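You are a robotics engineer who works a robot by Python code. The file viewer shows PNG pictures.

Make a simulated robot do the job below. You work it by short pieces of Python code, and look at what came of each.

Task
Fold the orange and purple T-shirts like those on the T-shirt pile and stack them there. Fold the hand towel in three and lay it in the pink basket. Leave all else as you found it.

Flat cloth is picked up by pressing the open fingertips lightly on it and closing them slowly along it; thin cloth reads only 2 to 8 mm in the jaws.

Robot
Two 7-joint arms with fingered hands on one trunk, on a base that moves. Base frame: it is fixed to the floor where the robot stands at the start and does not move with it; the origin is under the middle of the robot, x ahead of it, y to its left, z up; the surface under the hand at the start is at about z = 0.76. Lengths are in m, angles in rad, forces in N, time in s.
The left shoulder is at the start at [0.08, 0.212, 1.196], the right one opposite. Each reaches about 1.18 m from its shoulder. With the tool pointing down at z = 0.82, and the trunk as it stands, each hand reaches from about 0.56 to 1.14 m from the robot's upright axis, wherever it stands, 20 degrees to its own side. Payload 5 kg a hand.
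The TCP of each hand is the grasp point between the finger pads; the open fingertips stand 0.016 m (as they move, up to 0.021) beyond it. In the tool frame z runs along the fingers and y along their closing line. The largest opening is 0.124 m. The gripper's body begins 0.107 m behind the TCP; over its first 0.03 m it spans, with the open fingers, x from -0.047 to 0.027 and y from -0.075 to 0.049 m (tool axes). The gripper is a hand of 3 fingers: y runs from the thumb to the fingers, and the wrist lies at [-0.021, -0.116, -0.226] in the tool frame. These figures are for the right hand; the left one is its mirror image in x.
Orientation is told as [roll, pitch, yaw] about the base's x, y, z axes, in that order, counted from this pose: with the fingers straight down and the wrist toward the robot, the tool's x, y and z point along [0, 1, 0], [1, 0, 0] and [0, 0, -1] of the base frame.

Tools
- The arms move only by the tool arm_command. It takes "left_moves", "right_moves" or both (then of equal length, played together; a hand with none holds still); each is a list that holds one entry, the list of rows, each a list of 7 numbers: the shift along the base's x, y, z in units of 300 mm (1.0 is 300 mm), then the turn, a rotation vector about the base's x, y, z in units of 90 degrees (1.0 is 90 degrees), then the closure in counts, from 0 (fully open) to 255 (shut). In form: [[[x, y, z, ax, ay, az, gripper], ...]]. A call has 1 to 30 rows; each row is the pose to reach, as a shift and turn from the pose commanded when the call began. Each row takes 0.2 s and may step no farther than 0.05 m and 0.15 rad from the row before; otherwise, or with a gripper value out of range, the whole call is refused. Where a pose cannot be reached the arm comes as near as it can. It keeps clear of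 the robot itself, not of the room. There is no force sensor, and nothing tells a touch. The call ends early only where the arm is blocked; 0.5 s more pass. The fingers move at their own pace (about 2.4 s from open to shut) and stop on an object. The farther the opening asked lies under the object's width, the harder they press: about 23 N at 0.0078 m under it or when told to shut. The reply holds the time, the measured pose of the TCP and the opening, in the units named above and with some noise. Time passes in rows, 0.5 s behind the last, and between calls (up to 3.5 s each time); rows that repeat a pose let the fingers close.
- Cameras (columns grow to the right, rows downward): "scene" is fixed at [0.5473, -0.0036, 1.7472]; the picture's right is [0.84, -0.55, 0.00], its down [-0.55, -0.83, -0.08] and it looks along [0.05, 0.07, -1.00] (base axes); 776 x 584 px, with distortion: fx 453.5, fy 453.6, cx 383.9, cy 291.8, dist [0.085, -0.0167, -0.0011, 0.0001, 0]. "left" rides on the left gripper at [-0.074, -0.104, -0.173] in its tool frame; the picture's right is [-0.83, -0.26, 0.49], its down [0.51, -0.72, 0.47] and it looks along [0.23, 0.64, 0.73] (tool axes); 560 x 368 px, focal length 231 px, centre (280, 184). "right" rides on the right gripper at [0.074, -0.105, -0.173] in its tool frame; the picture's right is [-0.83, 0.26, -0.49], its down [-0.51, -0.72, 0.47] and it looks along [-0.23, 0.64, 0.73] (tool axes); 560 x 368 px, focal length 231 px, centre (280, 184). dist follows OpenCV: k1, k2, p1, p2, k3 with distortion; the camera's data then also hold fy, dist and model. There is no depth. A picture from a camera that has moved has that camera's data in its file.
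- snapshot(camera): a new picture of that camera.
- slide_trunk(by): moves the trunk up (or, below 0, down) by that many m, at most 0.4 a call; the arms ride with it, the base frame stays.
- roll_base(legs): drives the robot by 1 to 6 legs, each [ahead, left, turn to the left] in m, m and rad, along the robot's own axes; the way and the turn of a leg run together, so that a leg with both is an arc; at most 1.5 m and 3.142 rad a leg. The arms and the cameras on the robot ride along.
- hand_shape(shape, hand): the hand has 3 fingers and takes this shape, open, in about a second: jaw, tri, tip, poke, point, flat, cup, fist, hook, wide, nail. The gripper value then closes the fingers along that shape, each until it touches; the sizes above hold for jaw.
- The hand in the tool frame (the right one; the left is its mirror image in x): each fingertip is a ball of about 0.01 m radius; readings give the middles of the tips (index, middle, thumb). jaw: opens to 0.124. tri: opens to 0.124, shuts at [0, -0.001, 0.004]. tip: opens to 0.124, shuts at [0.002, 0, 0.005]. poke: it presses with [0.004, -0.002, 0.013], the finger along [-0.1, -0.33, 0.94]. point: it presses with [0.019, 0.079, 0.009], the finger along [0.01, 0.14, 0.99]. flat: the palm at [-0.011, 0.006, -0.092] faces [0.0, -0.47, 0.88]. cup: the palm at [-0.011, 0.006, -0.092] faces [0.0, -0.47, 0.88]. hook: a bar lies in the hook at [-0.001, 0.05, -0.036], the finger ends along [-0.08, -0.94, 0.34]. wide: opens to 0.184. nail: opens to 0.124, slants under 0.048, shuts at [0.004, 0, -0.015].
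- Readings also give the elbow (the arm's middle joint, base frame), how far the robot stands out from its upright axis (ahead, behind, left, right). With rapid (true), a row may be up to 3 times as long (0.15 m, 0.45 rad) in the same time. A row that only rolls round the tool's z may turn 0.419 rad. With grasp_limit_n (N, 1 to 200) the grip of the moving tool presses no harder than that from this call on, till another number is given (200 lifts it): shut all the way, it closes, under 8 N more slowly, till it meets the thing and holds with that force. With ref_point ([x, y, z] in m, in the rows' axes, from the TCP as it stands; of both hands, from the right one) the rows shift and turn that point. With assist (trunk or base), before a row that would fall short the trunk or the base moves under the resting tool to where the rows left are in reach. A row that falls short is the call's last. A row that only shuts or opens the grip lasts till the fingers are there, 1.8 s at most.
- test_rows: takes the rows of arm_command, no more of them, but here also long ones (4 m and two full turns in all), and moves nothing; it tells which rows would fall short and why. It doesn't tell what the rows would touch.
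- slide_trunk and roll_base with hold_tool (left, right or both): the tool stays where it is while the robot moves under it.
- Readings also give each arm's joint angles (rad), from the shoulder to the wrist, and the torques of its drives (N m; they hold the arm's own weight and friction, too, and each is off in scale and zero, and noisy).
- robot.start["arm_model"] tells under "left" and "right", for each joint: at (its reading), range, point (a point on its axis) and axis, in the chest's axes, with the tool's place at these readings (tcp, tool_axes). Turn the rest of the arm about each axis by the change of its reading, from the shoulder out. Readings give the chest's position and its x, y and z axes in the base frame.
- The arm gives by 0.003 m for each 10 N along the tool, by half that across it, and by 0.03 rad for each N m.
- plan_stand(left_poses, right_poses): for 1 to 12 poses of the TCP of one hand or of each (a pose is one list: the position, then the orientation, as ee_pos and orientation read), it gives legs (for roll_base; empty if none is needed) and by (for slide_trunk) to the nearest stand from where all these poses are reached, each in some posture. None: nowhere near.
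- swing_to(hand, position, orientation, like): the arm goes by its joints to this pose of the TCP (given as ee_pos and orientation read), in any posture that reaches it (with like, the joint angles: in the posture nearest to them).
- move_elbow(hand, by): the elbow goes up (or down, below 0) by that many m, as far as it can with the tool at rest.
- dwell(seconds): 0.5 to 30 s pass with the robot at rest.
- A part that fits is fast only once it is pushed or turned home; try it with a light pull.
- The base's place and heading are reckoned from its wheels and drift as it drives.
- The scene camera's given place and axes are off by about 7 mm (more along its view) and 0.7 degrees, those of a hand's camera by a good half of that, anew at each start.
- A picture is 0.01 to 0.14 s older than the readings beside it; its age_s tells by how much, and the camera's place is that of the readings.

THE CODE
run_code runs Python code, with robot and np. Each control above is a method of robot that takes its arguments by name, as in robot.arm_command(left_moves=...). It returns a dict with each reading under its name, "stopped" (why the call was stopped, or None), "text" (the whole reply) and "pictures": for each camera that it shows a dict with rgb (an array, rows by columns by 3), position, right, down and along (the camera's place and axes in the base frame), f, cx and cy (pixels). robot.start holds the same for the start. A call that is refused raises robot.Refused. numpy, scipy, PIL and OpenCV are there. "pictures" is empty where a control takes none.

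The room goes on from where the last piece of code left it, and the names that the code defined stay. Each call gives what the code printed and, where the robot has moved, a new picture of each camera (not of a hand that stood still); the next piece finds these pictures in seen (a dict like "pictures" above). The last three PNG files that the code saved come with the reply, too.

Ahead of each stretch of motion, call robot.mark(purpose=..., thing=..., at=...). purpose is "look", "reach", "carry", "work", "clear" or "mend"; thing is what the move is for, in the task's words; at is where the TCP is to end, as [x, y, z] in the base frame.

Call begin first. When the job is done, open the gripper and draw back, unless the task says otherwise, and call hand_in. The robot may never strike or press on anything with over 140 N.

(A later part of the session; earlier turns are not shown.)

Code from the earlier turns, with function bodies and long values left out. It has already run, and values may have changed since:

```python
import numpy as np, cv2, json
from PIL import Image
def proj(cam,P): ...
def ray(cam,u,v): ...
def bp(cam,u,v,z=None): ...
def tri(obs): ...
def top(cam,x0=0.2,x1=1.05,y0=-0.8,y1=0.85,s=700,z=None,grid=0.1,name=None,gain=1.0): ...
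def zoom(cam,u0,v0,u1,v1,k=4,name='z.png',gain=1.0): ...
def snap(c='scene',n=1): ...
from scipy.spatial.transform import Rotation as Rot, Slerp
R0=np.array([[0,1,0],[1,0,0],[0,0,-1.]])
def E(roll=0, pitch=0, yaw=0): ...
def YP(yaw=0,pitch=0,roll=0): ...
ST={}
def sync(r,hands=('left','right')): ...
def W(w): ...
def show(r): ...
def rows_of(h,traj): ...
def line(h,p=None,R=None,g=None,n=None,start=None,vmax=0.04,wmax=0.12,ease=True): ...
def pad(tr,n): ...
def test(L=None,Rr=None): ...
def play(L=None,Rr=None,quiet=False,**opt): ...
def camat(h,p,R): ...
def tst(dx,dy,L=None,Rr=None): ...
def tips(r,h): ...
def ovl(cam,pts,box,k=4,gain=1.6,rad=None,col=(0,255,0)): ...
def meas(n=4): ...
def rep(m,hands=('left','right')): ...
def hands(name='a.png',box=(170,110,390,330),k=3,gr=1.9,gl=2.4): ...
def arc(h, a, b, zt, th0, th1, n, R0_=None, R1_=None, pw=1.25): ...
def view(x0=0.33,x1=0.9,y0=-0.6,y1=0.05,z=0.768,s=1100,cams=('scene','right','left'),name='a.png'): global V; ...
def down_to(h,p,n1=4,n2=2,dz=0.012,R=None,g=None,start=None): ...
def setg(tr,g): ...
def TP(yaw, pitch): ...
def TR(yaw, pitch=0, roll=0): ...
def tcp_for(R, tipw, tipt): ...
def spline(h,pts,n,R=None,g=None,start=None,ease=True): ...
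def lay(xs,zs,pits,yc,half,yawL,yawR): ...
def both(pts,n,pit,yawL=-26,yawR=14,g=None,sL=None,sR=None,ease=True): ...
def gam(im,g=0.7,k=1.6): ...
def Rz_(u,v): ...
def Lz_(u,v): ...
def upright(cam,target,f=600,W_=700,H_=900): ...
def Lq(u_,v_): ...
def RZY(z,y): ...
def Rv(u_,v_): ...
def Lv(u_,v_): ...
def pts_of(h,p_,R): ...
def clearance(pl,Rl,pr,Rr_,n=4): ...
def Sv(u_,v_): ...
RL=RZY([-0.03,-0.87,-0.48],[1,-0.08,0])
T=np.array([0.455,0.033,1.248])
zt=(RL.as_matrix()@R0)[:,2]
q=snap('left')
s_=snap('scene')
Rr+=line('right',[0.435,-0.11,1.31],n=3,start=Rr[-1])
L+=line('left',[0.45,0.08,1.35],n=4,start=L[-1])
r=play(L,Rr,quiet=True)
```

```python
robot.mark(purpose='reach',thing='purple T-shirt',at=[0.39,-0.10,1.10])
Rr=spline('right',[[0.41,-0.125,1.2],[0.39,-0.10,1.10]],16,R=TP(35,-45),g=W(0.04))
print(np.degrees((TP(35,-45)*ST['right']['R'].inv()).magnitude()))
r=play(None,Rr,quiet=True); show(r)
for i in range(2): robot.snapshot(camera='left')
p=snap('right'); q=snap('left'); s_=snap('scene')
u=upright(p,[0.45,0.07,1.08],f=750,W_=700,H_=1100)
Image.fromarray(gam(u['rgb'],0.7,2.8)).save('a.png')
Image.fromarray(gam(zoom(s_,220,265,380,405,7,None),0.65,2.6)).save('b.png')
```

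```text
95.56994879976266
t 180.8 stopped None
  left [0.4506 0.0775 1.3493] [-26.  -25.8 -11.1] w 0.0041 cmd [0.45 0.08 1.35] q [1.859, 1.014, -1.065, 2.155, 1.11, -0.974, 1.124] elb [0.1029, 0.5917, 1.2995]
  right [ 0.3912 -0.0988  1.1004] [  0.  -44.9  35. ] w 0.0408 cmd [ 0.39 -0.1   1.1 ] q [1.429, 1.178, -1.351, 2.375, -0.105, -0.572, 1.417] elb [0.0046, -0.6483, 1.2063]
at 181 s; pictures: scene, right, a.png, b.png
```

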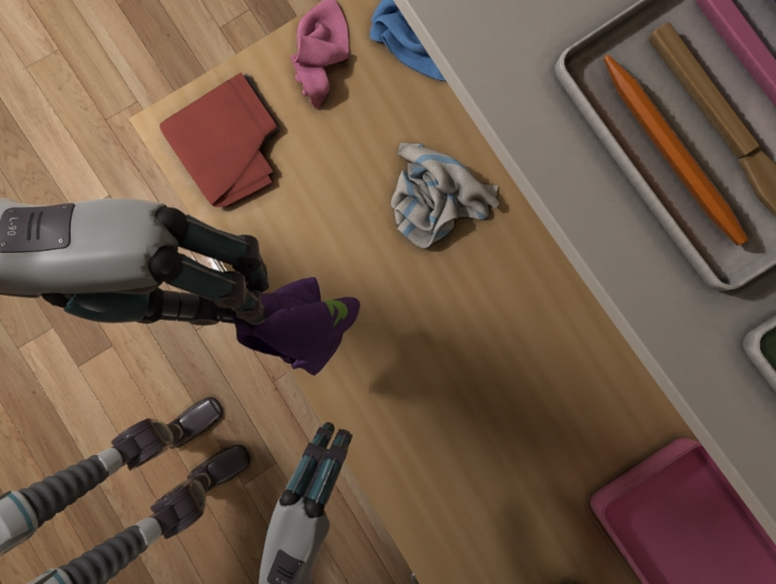

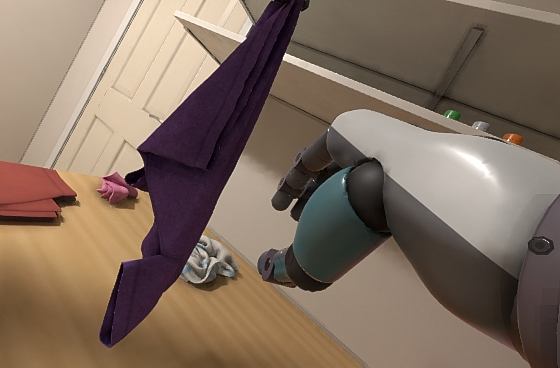

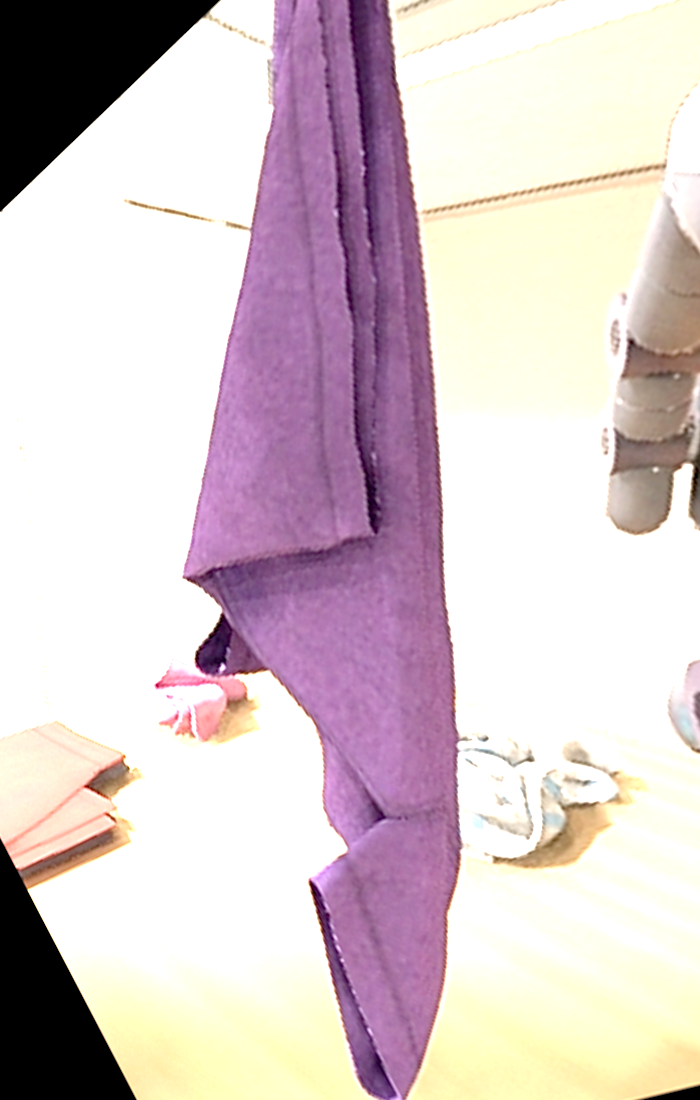

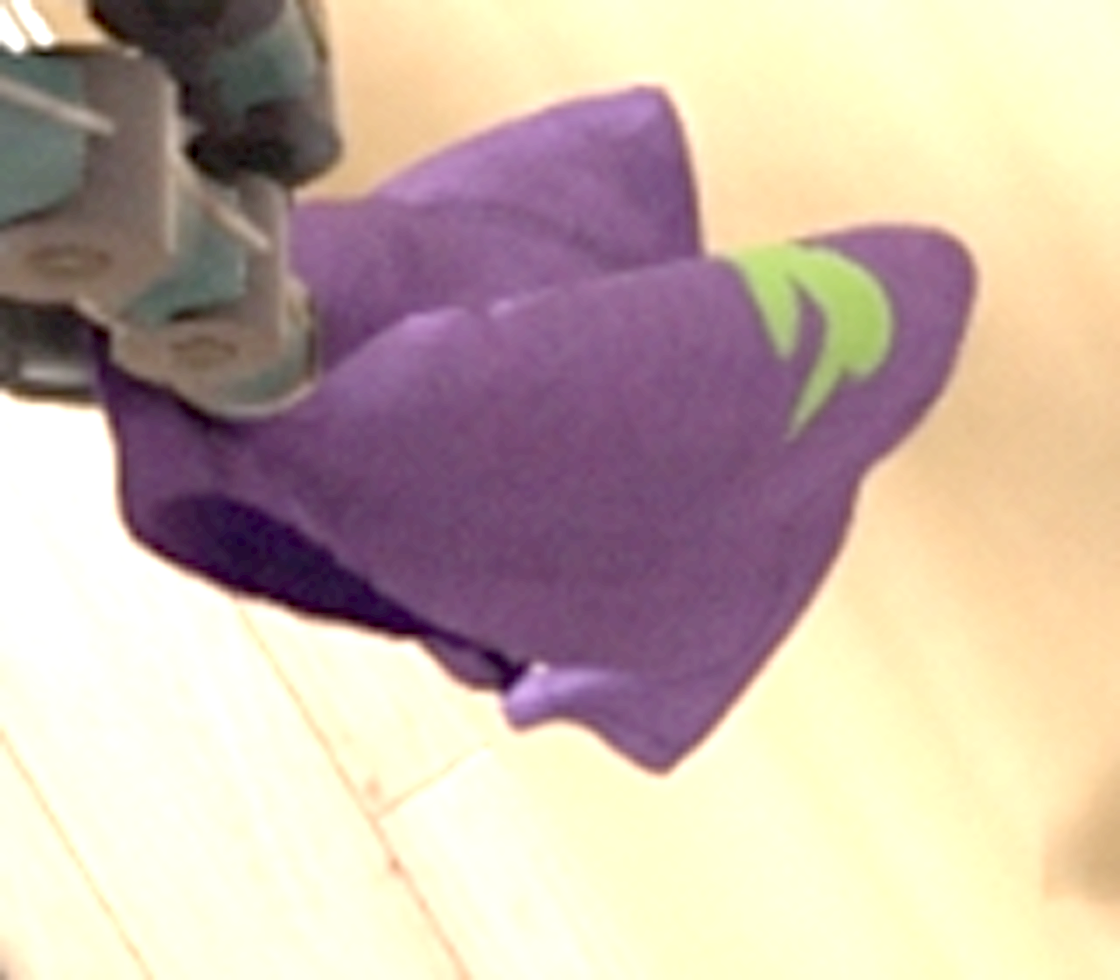

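```python
def epi(camA,uA,vA,camB,box,k,im,zs=np.arange(0.15,0.6,0.01),col=(0,255,0)):
    d=ray(camA,uA,vA)
    for t in zs:
        P=camA['position']+t*d; uv=proj(camB,P)
        if np.isnan(uv).any(): continue
        c=(int((uv[0]-box[0]+.5)*k),int((uv[1]-box[1]+.5)*k)); cv2.circle(im,c,3,col,-1)
        if round(t*100)%5==0: cv2.putText(im,'%.2f'%t,(c[0]+4,c[1]+4),0,0.5,col,1,cv2.LINE_AA)
    return im
im=gam(zoom(s_,220,265,380,405,7,None),0.65,2.6).copy()
epi(u,375,535,s_,(220,265),7,im); epi(u,186,577,s_,(220,265),7,im,col=(255,0,0)); epi(u,312,882,s_,(220,265),7,im,col=(255,255,0)); epi(u,345,280,s_,(220,265),7,im,col=(0,255,255))
Image.fromarray(im).save('a.png')
u2=upright(q,[0.45,0.07,1.15],f=700,W_=600,H_=900); Image.fromarray(gam(u2['rgb'],0.7,2.8)).save('b.png')
for t in (0.3,0.31,0.32,0.33,0.34): print(t,(u['position']+t*ray(u,375,535)).round(3),(u['position']+t*ray(u,186,577)).round(3))
```

```text
0.3 [0.42  0.031 1.096] [0.364 0.081 1.081]
0.31 [0.428 0.038 1.094] [0.37  0.089 1.079]
0.32 [0.435 0.044 1.092] [0.376 0.097 1.076]
0.33 [0.443 0.05  1.09 ] [0.382 0.105 1.074]
0.34 [0.451 0.056 1.089] [0.388 0.113 1.072]
at 181 s; pictures: a.png, b.png
```

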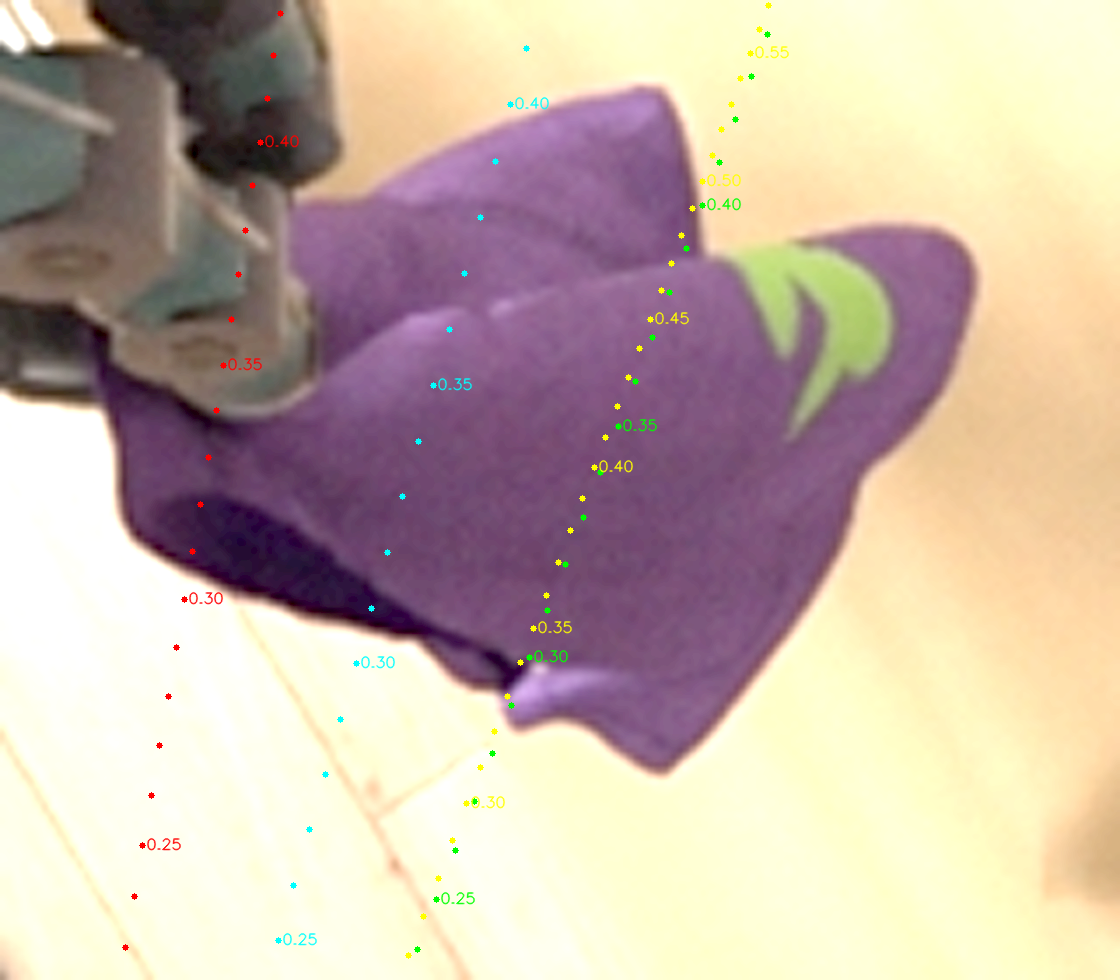

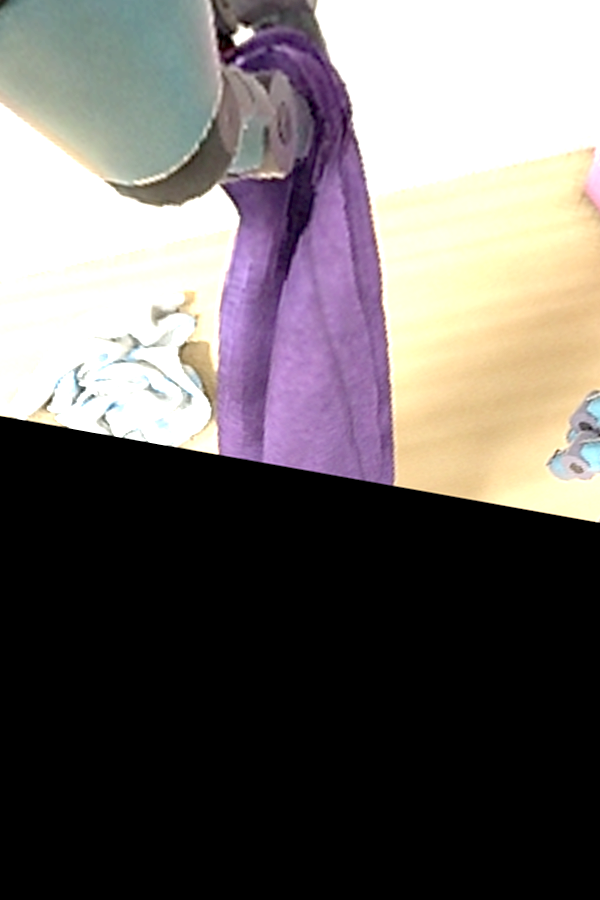

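```python
RR=RZY([-0.42,0.88,-0.2],[0.88,0.45,0.05]); zt=(RR.as_matrix()@R0)[:,2]
T=np.array([0.405,0.041,1.116])
print(np.degrees((RR*ST['right']['R'].inv()).magnitude()))
Rr=spline('right',[[0.425,-0.06,1.12],T-0.05*zt],17,R=RR,g=W(0.026))
test(None,Rr+[(T,RR,200)])
r=play(None,Rr,quiet=True); show(r)
p=snap('right'); s_=snap('scene')
Image.fromarray(np.hstack([gam(ovl(p,[T,[0.418,0.029,1.096]],(150,110,370,330),4,1.0),0.7,2.6),gam(ovl(s_,[T,[0.418,0.029,1.096]],(220,290,366,437),6,1.0),0.7,2.4)[:880]])).save('a.png')
```

```text
84.29118463580743
every row is in reach
right fingertips at the last pose, as now bent (base frame): [[0.43, 0.06, 1.124], [0.433, 0.056, 1.101], [0.376, 0.031, 1.113]]
t 186.0 stopped None
  left [0.4507 0.0776 1.349 ] [-26.1 -26.  -11. ] w 0.0041 cmd [0.45 0.08 1.35] q [1.874, 1.019, -1.08, 2.155, 1.114, -0.967, 1.127] elb [0.1011, 0.5933, 1.2997]
  right [ 0.4258 -0.0026  1.1267] [78.3 -3.4 26.1] w 0.0273 cmd [ 0.4261 -0.0032  1.126 ] q [2.173, 0.796, -2.243, 1.806, 0.742, 0.569, 2.142] elb [0.1638, -0.5406, 1.366]
at 186 s; pictures: scene, right, a.png
```

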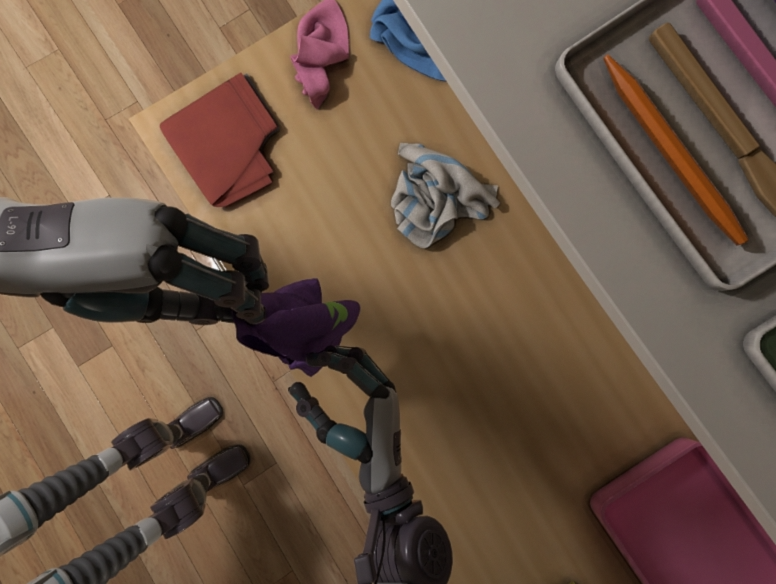

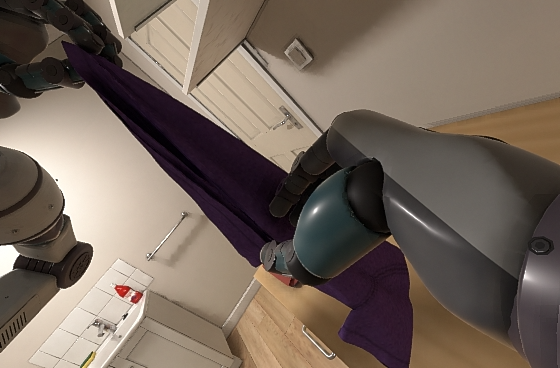

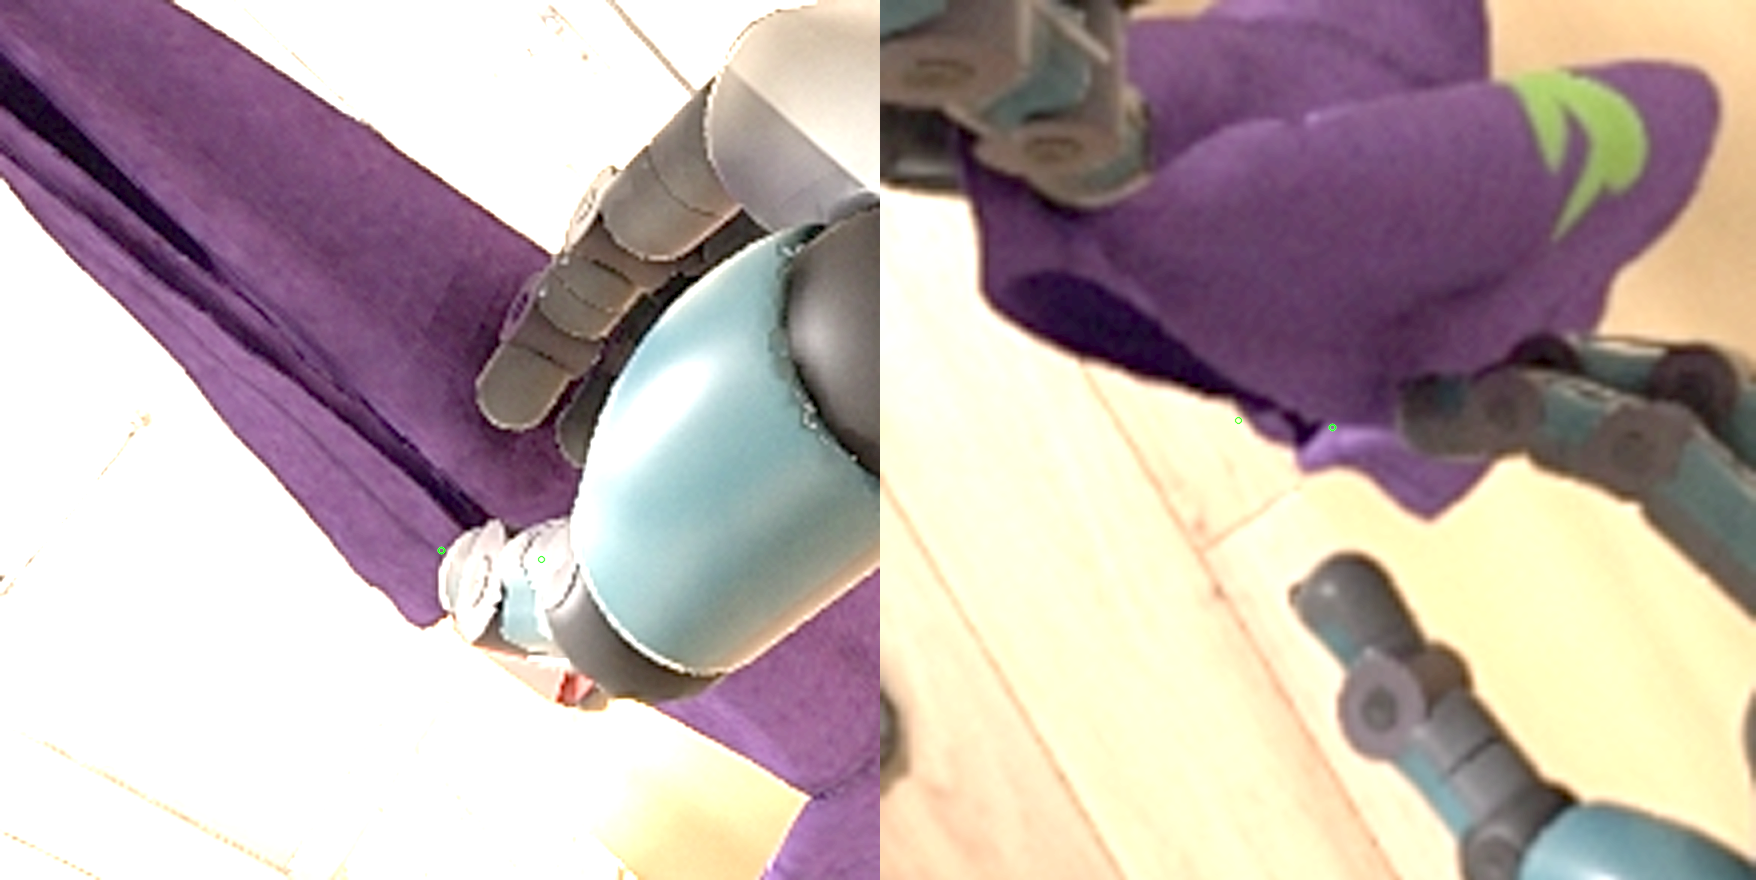

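```python
box=(60,30,300,290);k=4
im=gam(zoom(p,*box,k,None),0.6,3.2).copy()
zs=np.arange(0.27,0.42,0.01)
for (a,b),col in [((352,0),(0,255,0)),((362,150),(255,0,0)),((372,280),(0,255,255)),((378,420),(255,255,0))]:
    epi(u,a,b,p,box[:2],k,im,zs,col)
Image.fromarray(im).save('a.png')
for (a,b) in [(352,0),(362,150),(372,280),(378,420)]:
    print([(t,(u['position']+t*ray(u,a,b)).round(3).tolist()) for t in (0.30,0.32,0.34,0.36)])
```

```text
[(0.3, [0.397, 0.024, 1.275]), (0.32, [0.411, 0.036, 1.284]), (0.34, [0.424, 0.047, 1.292]), (0.36, [0.438, 0.059, 1.3])]
[(0.3, [0.411, 0.031, 1.235]), (0.32, [0.425, 0.043, 1.241]), (0.34, [0.44, 0.055, 1.247]), (0.36, [0.455, 0.068, 1.252])]
[(0.3, [0.42, 0.034, 1.193]), (0.32, [0.436, 0.046, 1.196]), (0.34, [0.451, 0.059, 1.199]), (0.36, [0.467, 0.071, 1.202])]
[(0.3, [0.424, 0.034, 1.141]), (0.32, [0.44, 0.046, 1.14]), (0.34, [0.456, 0.058, 1.14]), (0.36, [0.471, 0.071, 1.139])]
at 186 s; pictures: a.png
```

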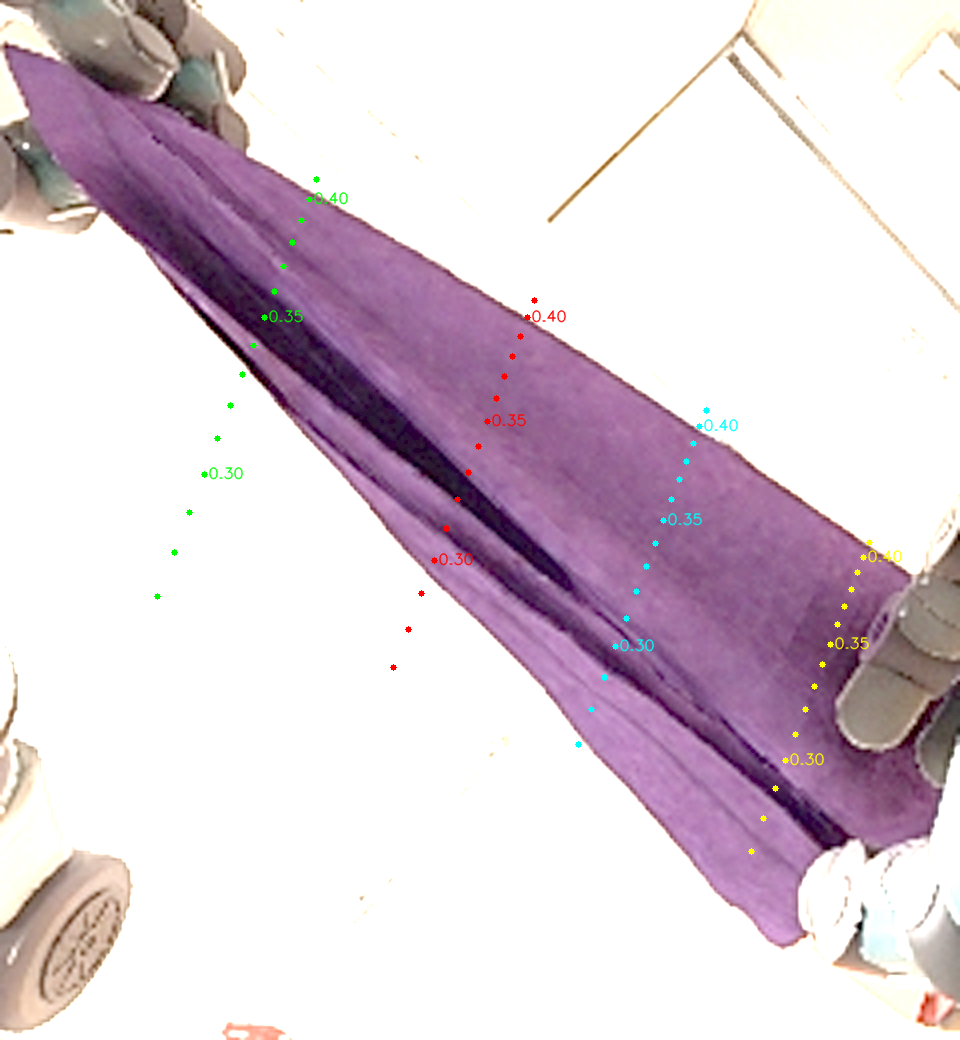

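```python
Rr=spline('right',[[0.428,0.0,1.20],[0.424,0.014,1.25],[0.412,0.032,1.258],[0.403,0.045,1.255]],10)
r=play(None,Rr,quiet=True); rep(r,['right'])
p=snap('right'); s_=snap('scene'); q=snap('left')
Image.fromarray(np.hstack([gam(ovl(p,[],(150,110,370,330),4,1.0),0.65,3.0),gam(ovl(q,[],(230,148,450,368),4,1.0),0.65,2.6)])).save('a.png')
```

```text
right pos [0.4035 0.0451 1.2556] dev mm [0.5 0.1 0.6] ori [78.6 -3.2 26.1] w 0.0273 
    tips [[0.0085, 0.0236, 0.0052], [-0.0151, 0.0233, 0.0047], [-0.0001, -0.0243, 0.0035]] tipz [1.2642 1.2412 1.2535] tq [42.  -6.1 17.8 -3.1  0.5  1.2 -0.2]
at 189 s; pictures: scene, right, a.png
```

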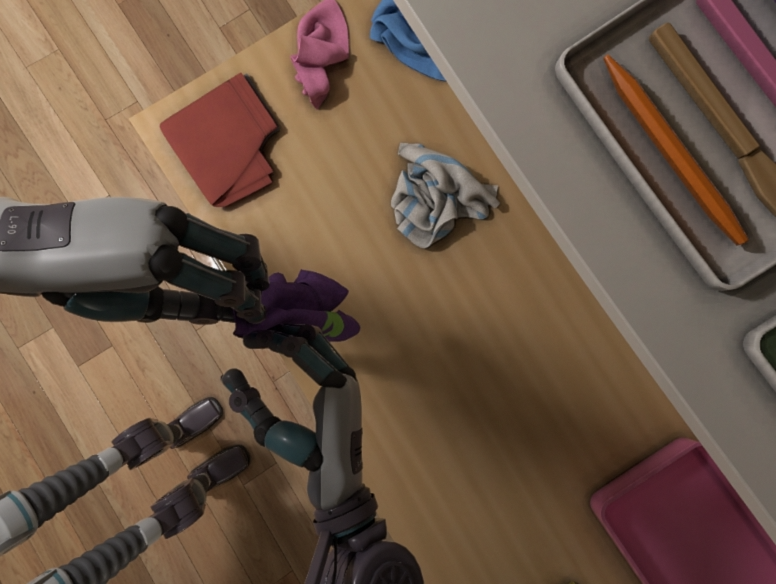

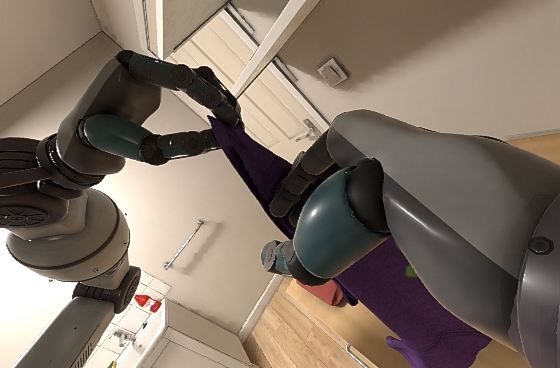

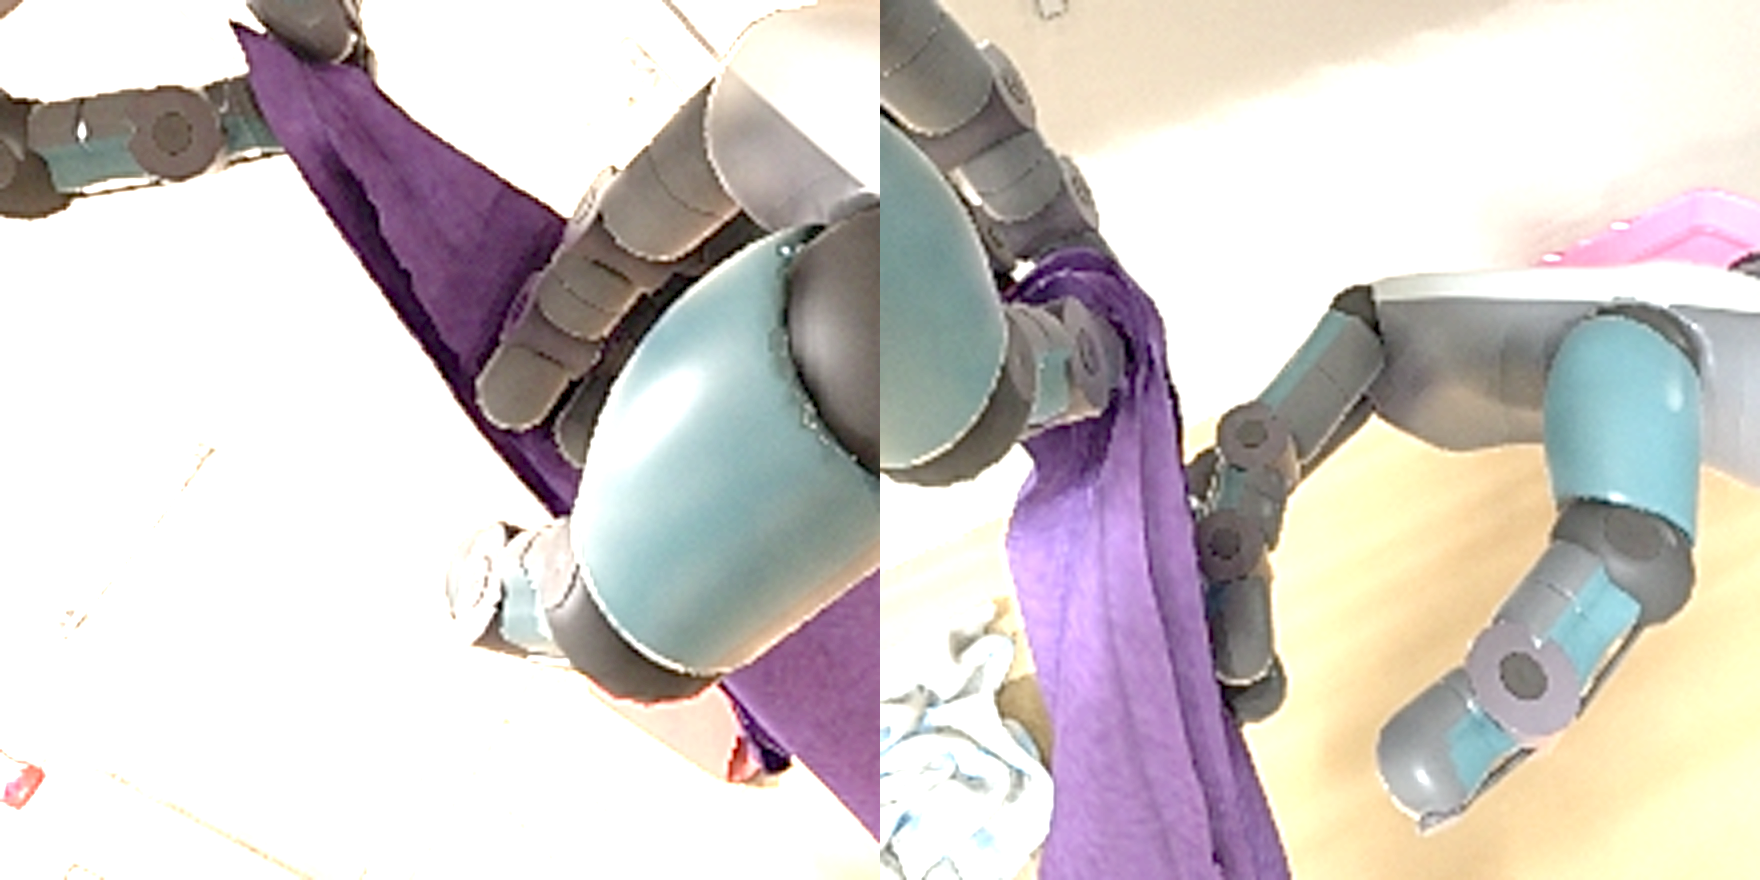

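```python
robot.mark(purpose='mend',thing='purple T-shirt',at=[0.412,0.012,1.265])
RR=RZY([0.2,0.97,-0.15],[0.98,-0.2,0.0])
fc=np.array([0.0,0.0235,0.005])
Rr=spline('right',[[0.412,0.025,1.26],tcp_for(RR,[0.434,0.012,1.268],fc)],8,R=RR)
r=play(None,Rr,quiet=True); rep(r,['right'])
for i in range(4): robot.snapshot(camera='left')
p=snap('right',2); s_=snap('scene'); q=snap('left',2)
Image.fromarray(np.hstack([gam(ovl(p,[],(150,110,370,330),4,1.0),0.65,3.0),gam(ovl(q,[],(230,148,450,368),4,1.0),0.65,2.6)])).save('a.png')
Image.fromarray(gam(zoom(s_,200,275,360,415,7,None),0.65,2.6)).save('b.png')
```

```text
right pos [0.4122 0.0126 1.2684] dev mm [ 2.2  0.7 -0.3] ori [ 81.3   0.1 -11.5] w 0.0270 
    tips [[0.0085, 0.0236, 0.0052], [-0.0151, 0.0233, 0.0047], [-0.0001, -0.0243, 0.0035]] tipz [1.276  1.2527 1.2678] tq [34.1  6.1 16.7  3.2 -1.   1.2 -0.3]
at 192 s; pictures: scene, right, a.png, b.png
```

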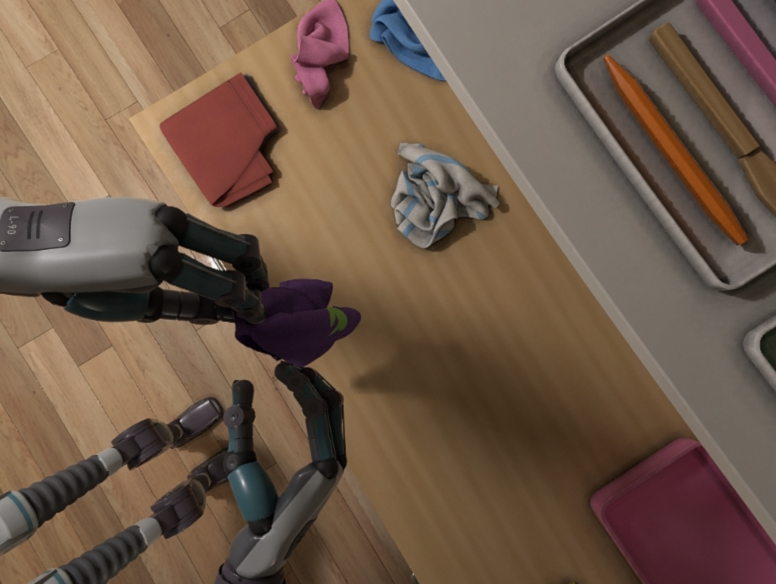

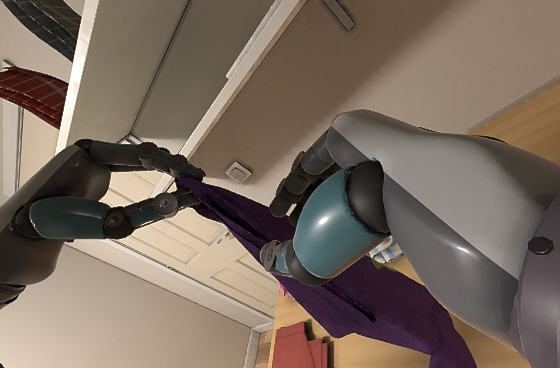

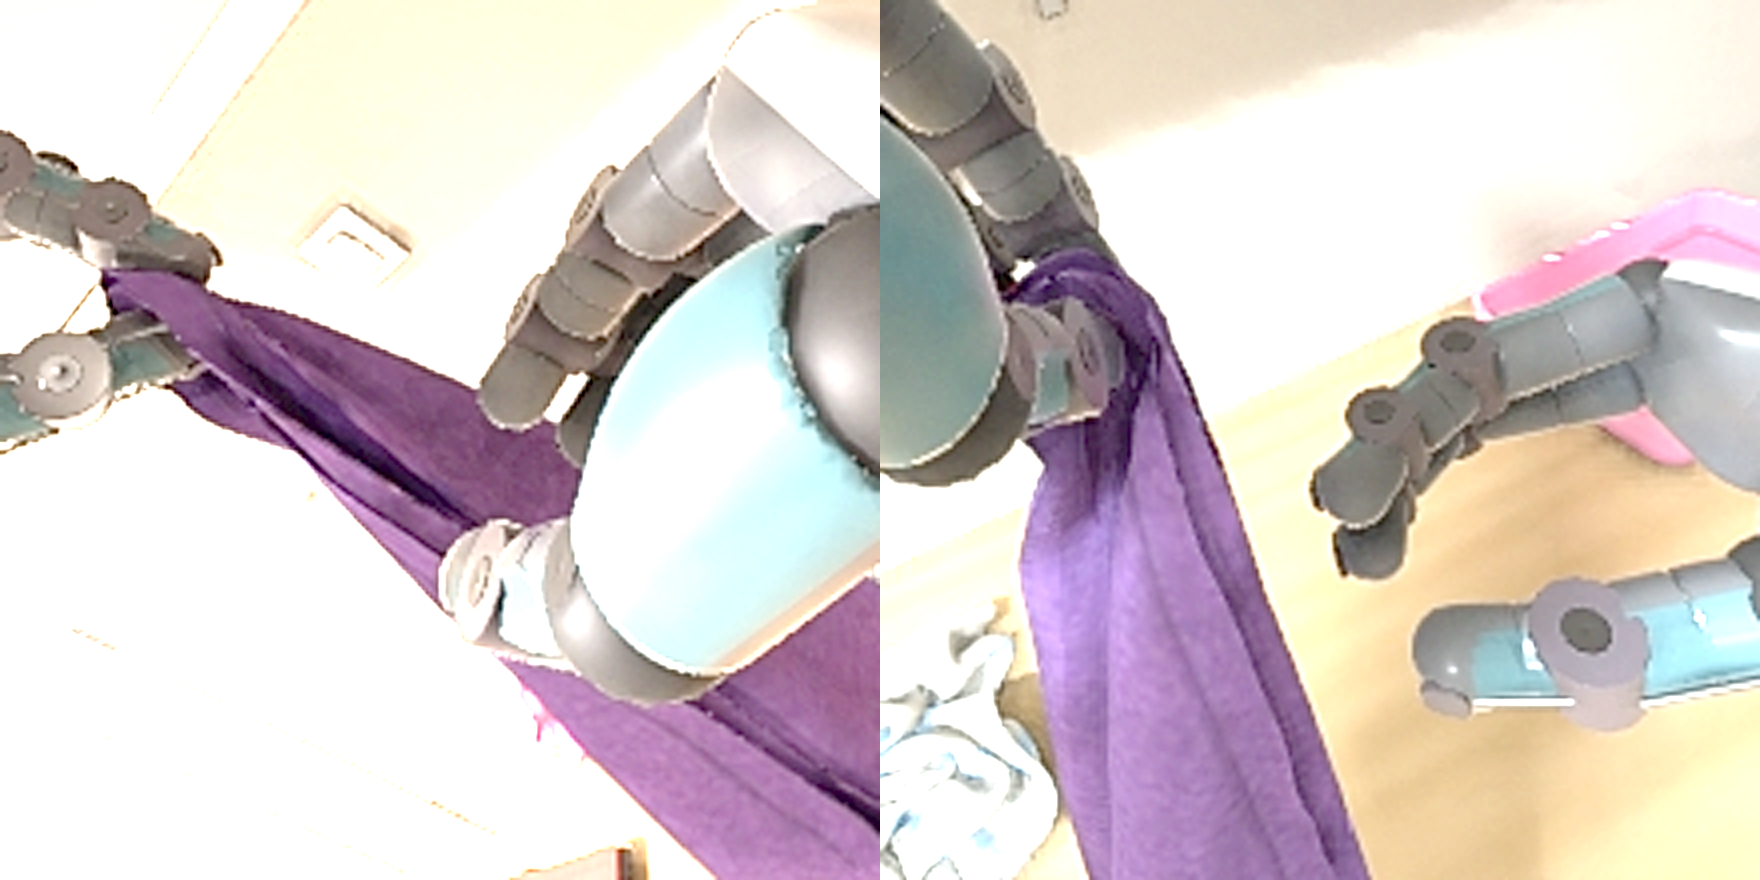

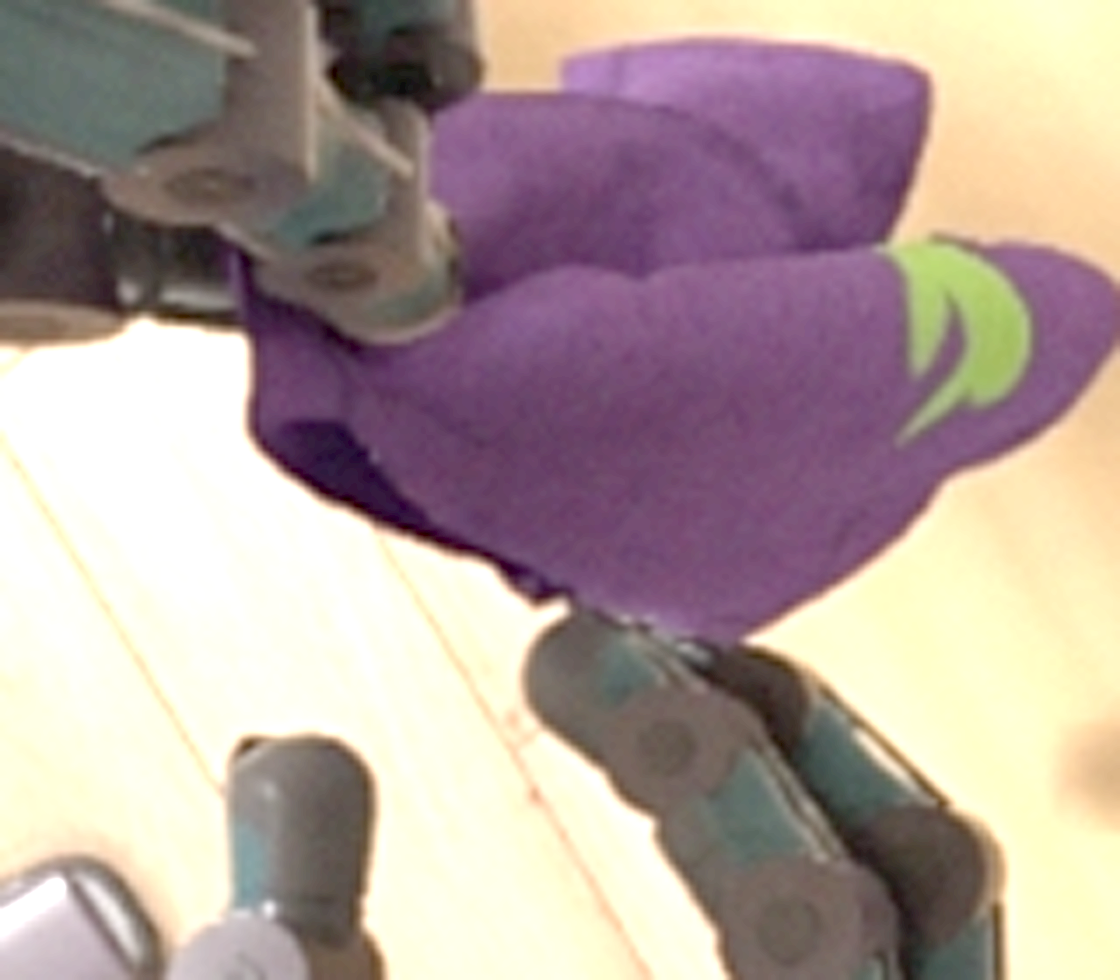

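```python
def Rv(u_,v_): return (p,150+(u_+.5)/4-.5,110+(v_+.5)/4-.5)
def Lv(u_,v_): return (q,230+(u_-880+.5)/4-.5,148+(v_+.5)/4-.5)
def curve_tri(A,B):
    # A: list of observations along a curve in one camera; B: polyline in the other
    out=[]
    for a in A:
        best=None
        for i in range(len(B)-1):
            for t in np.linspace(0,1,25):
                b=(B[i][0],B[i][1]*(1-t)+B[i+1][1]*t,B[i][2]*(1-t)+B[i+1][2]*t)
                P,e=tri([a,b])
                if best is None or e[0]<best[1]: best=(P,e[0])
        out.append((best[0].round(3).tolist(),best[1]))
    return out
print('outer',curve_tri([Rv(175,338),Rv(250,405),Rv(330,470),Rv(435,555),Rv(700,725),Rv(870,840)],[Lv(1130,310),Lv(1150,350),Lv(1150,400),Lv(1175,480),Lv(1215,600),Lv(1280,750),Lv(1335,878)]))
print('inner',curve_tri([Rv(225,362),Rv(300,415),Rv(380,475),Rv(460,525)],[Lv(1140,290),Lv(1165,340),Lv(1200,420),Lv(1235,520),Lv(1290,670),Lv(1368,878)]))
Image.fromarray(gam(zoom(p,170,165,280,260,10,None),0.55,3.2)).save('a.png')
print(tips(r,'left'),tips(r,'right'))
```

```text
outer [([0.436, 0.065, 1.347], 0.0), ([0.433, 0.067, 1.322], 0.0), ([0.427, 0.065, 1.296], 0.0002), ([0.419, 0.062, 1.261], 0.0003), ([0.411, 0.049, 1.172], 0.0036), ([0.415, 0.038, 1.12], 0.021)]
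inner [([0.433, 0.059, 1.334], 0.0002), ([0.429, 0.056, 1.312], 0.0001), ([0.425, 0.054, 1.287], 0.0002), ([0.423, 0.051, 1.262], 0.0002)]
[[0.46002149 0.06904921 1.35504337]
 [0.4656562  0.09021072 1.3454397 ]
 [0.4451116  0.07855601 1.34499569]] [[0.43661517 0.01418292 1.27599234]
 [0.43548727 0.01026635 1.25273964]
 [0.38907634 0.02082688 1.2677962 ]]
at 192 s; pictures: a.png
```

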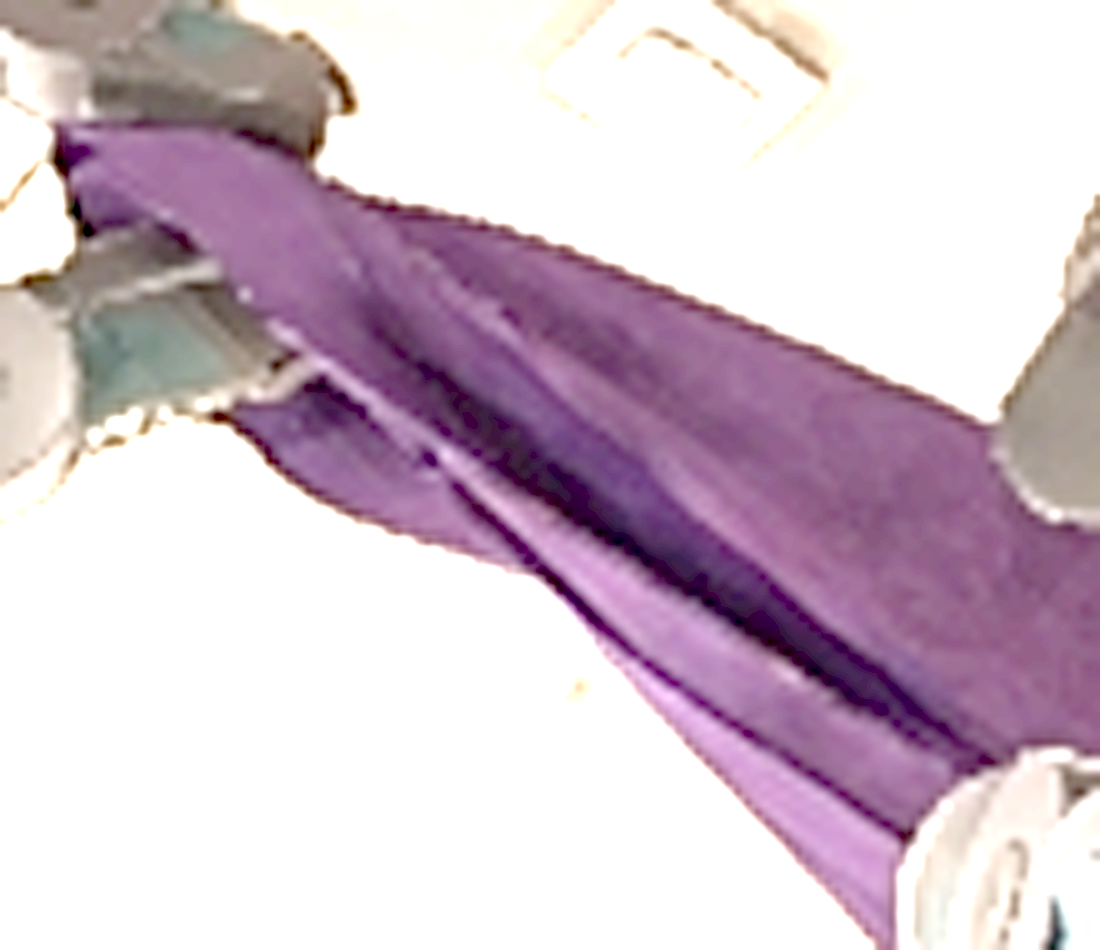

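```python
robot.mark(purpose='reach',thing='purple T-shirt',at=[0.392,0.045,1.115])
def fp(x,y,z): return tcp_for(RR,[x-0.0015,y,z],fc)
Rr=spline('right',[fp(0.440,0.035,1.298),fp(0.4395,0.055,1.304),fp(0.436,0.066,1.300)],7)
Rr+=spline('right',[fp(0.430,0.067,1.275),fp(0.425,0.065,1.25)],4,start=Rr[-1],ease=False)
r=play(None,Rr,quiet=True); rep(r,['right'])
p=snap('right'); s_=snap('scene'); q=snap('left')
Image.fromarray(np.hstack([gam(ovl(p,[],(150,110,370,330),4,1.0),0.65,3.0),gam(ovl(q,[],(230,148,450,368),4,1.0),0.65,2.6)])).save('a.png')
```

```text
right pos [0.3997 0.0646 1.2514] dev mm [ 0.2 -0.3  0.7] ori [ 81.4   0.1 -11.3] w 0.0270 
    tips [[0.0085, 0.0236, 0.0052], [-0.0151, 0.0233, 0.0047], [-0.0001, -0.0243, 0.0035]] tipz [1.259  1.2357 1.2508] tq [36.   5.6 16.1  4.9 -1.   1.  -0.3]
at 195 s; pictures: scene, right, a.png
```

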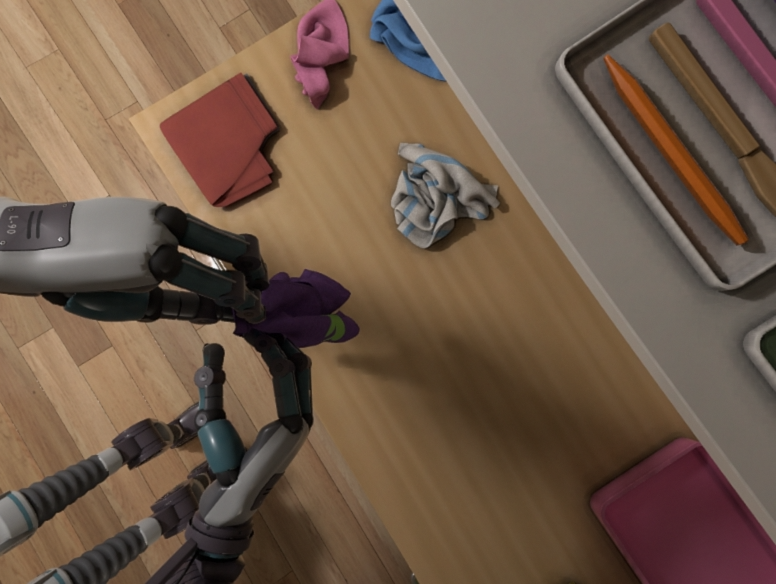

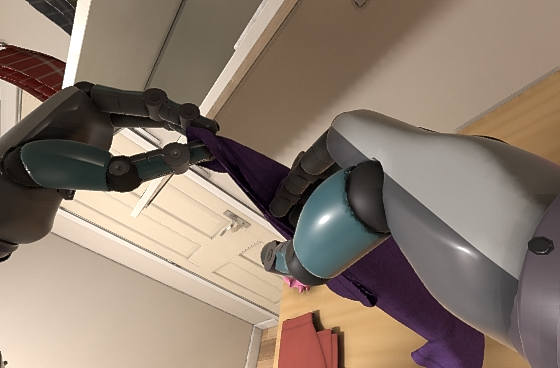

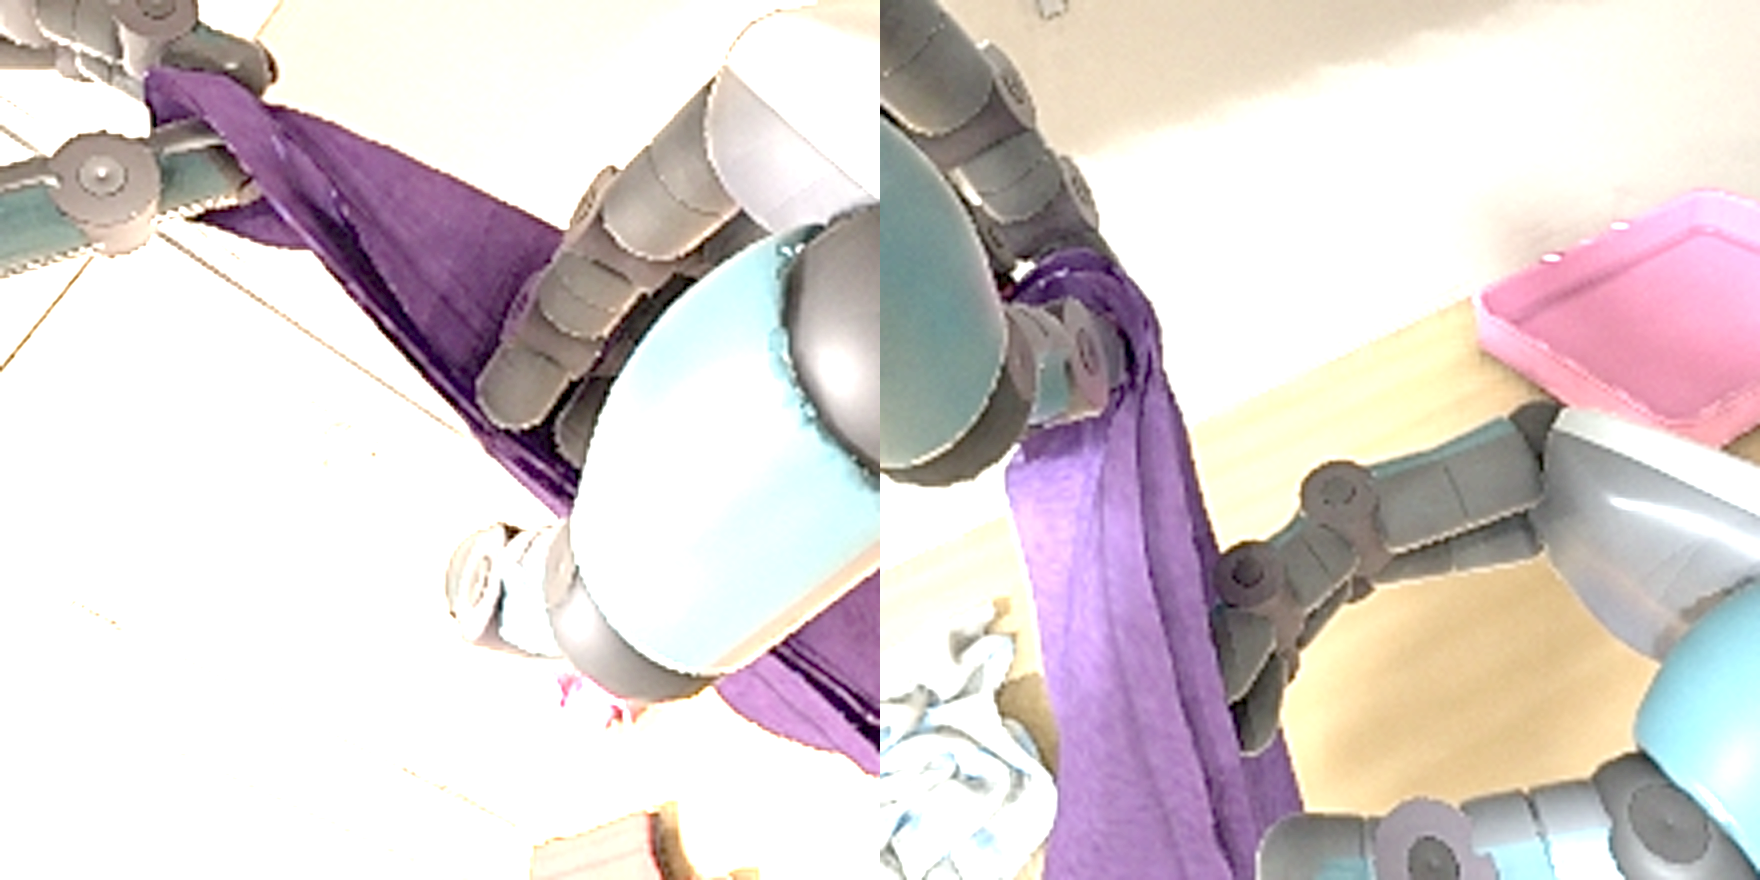

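```python
Rr=spline('right',[fp(0.428,0.064,1.21),fp(0.428,0.060,1.16)],7,ease=False)
r=play(None,Rr,quiet=True); rep(r,['right'])
p=snap('right'); s_=snap('scene'); q=snap('left')
Image.fromarray(np.hstack([gam(ovl(p,[],(170,130,390,350),4,1.0),0.65,3.0),gam(ovl(s_,[],(210,280,356,427),6,1.0),0.65,2.6)[:880]])).save('a.png')
Image.fromarray(gam(zoom(q,250,260,400,368,7,None),0.65,2.6)).save('b.png')
```

```text
right pos [0.4031 0.0601 1.1605] dev mm [ 0.6  0.2 -0.2] ori [ 81.4  -0.1 -11.3] w 0.0270 
    tips [[0.0085, 0.0236, 0.0052], [-0.0151, 0.0233, 0.0047], [-0.0001, -0.0243, 0.0035]] tipz [1.1682 1.1449 1.1599] tq [32.9  6.7 15.8  8.  -1.   1.  -0.3]
at 200 s; pictures: scene, right, a.png, b.png
```

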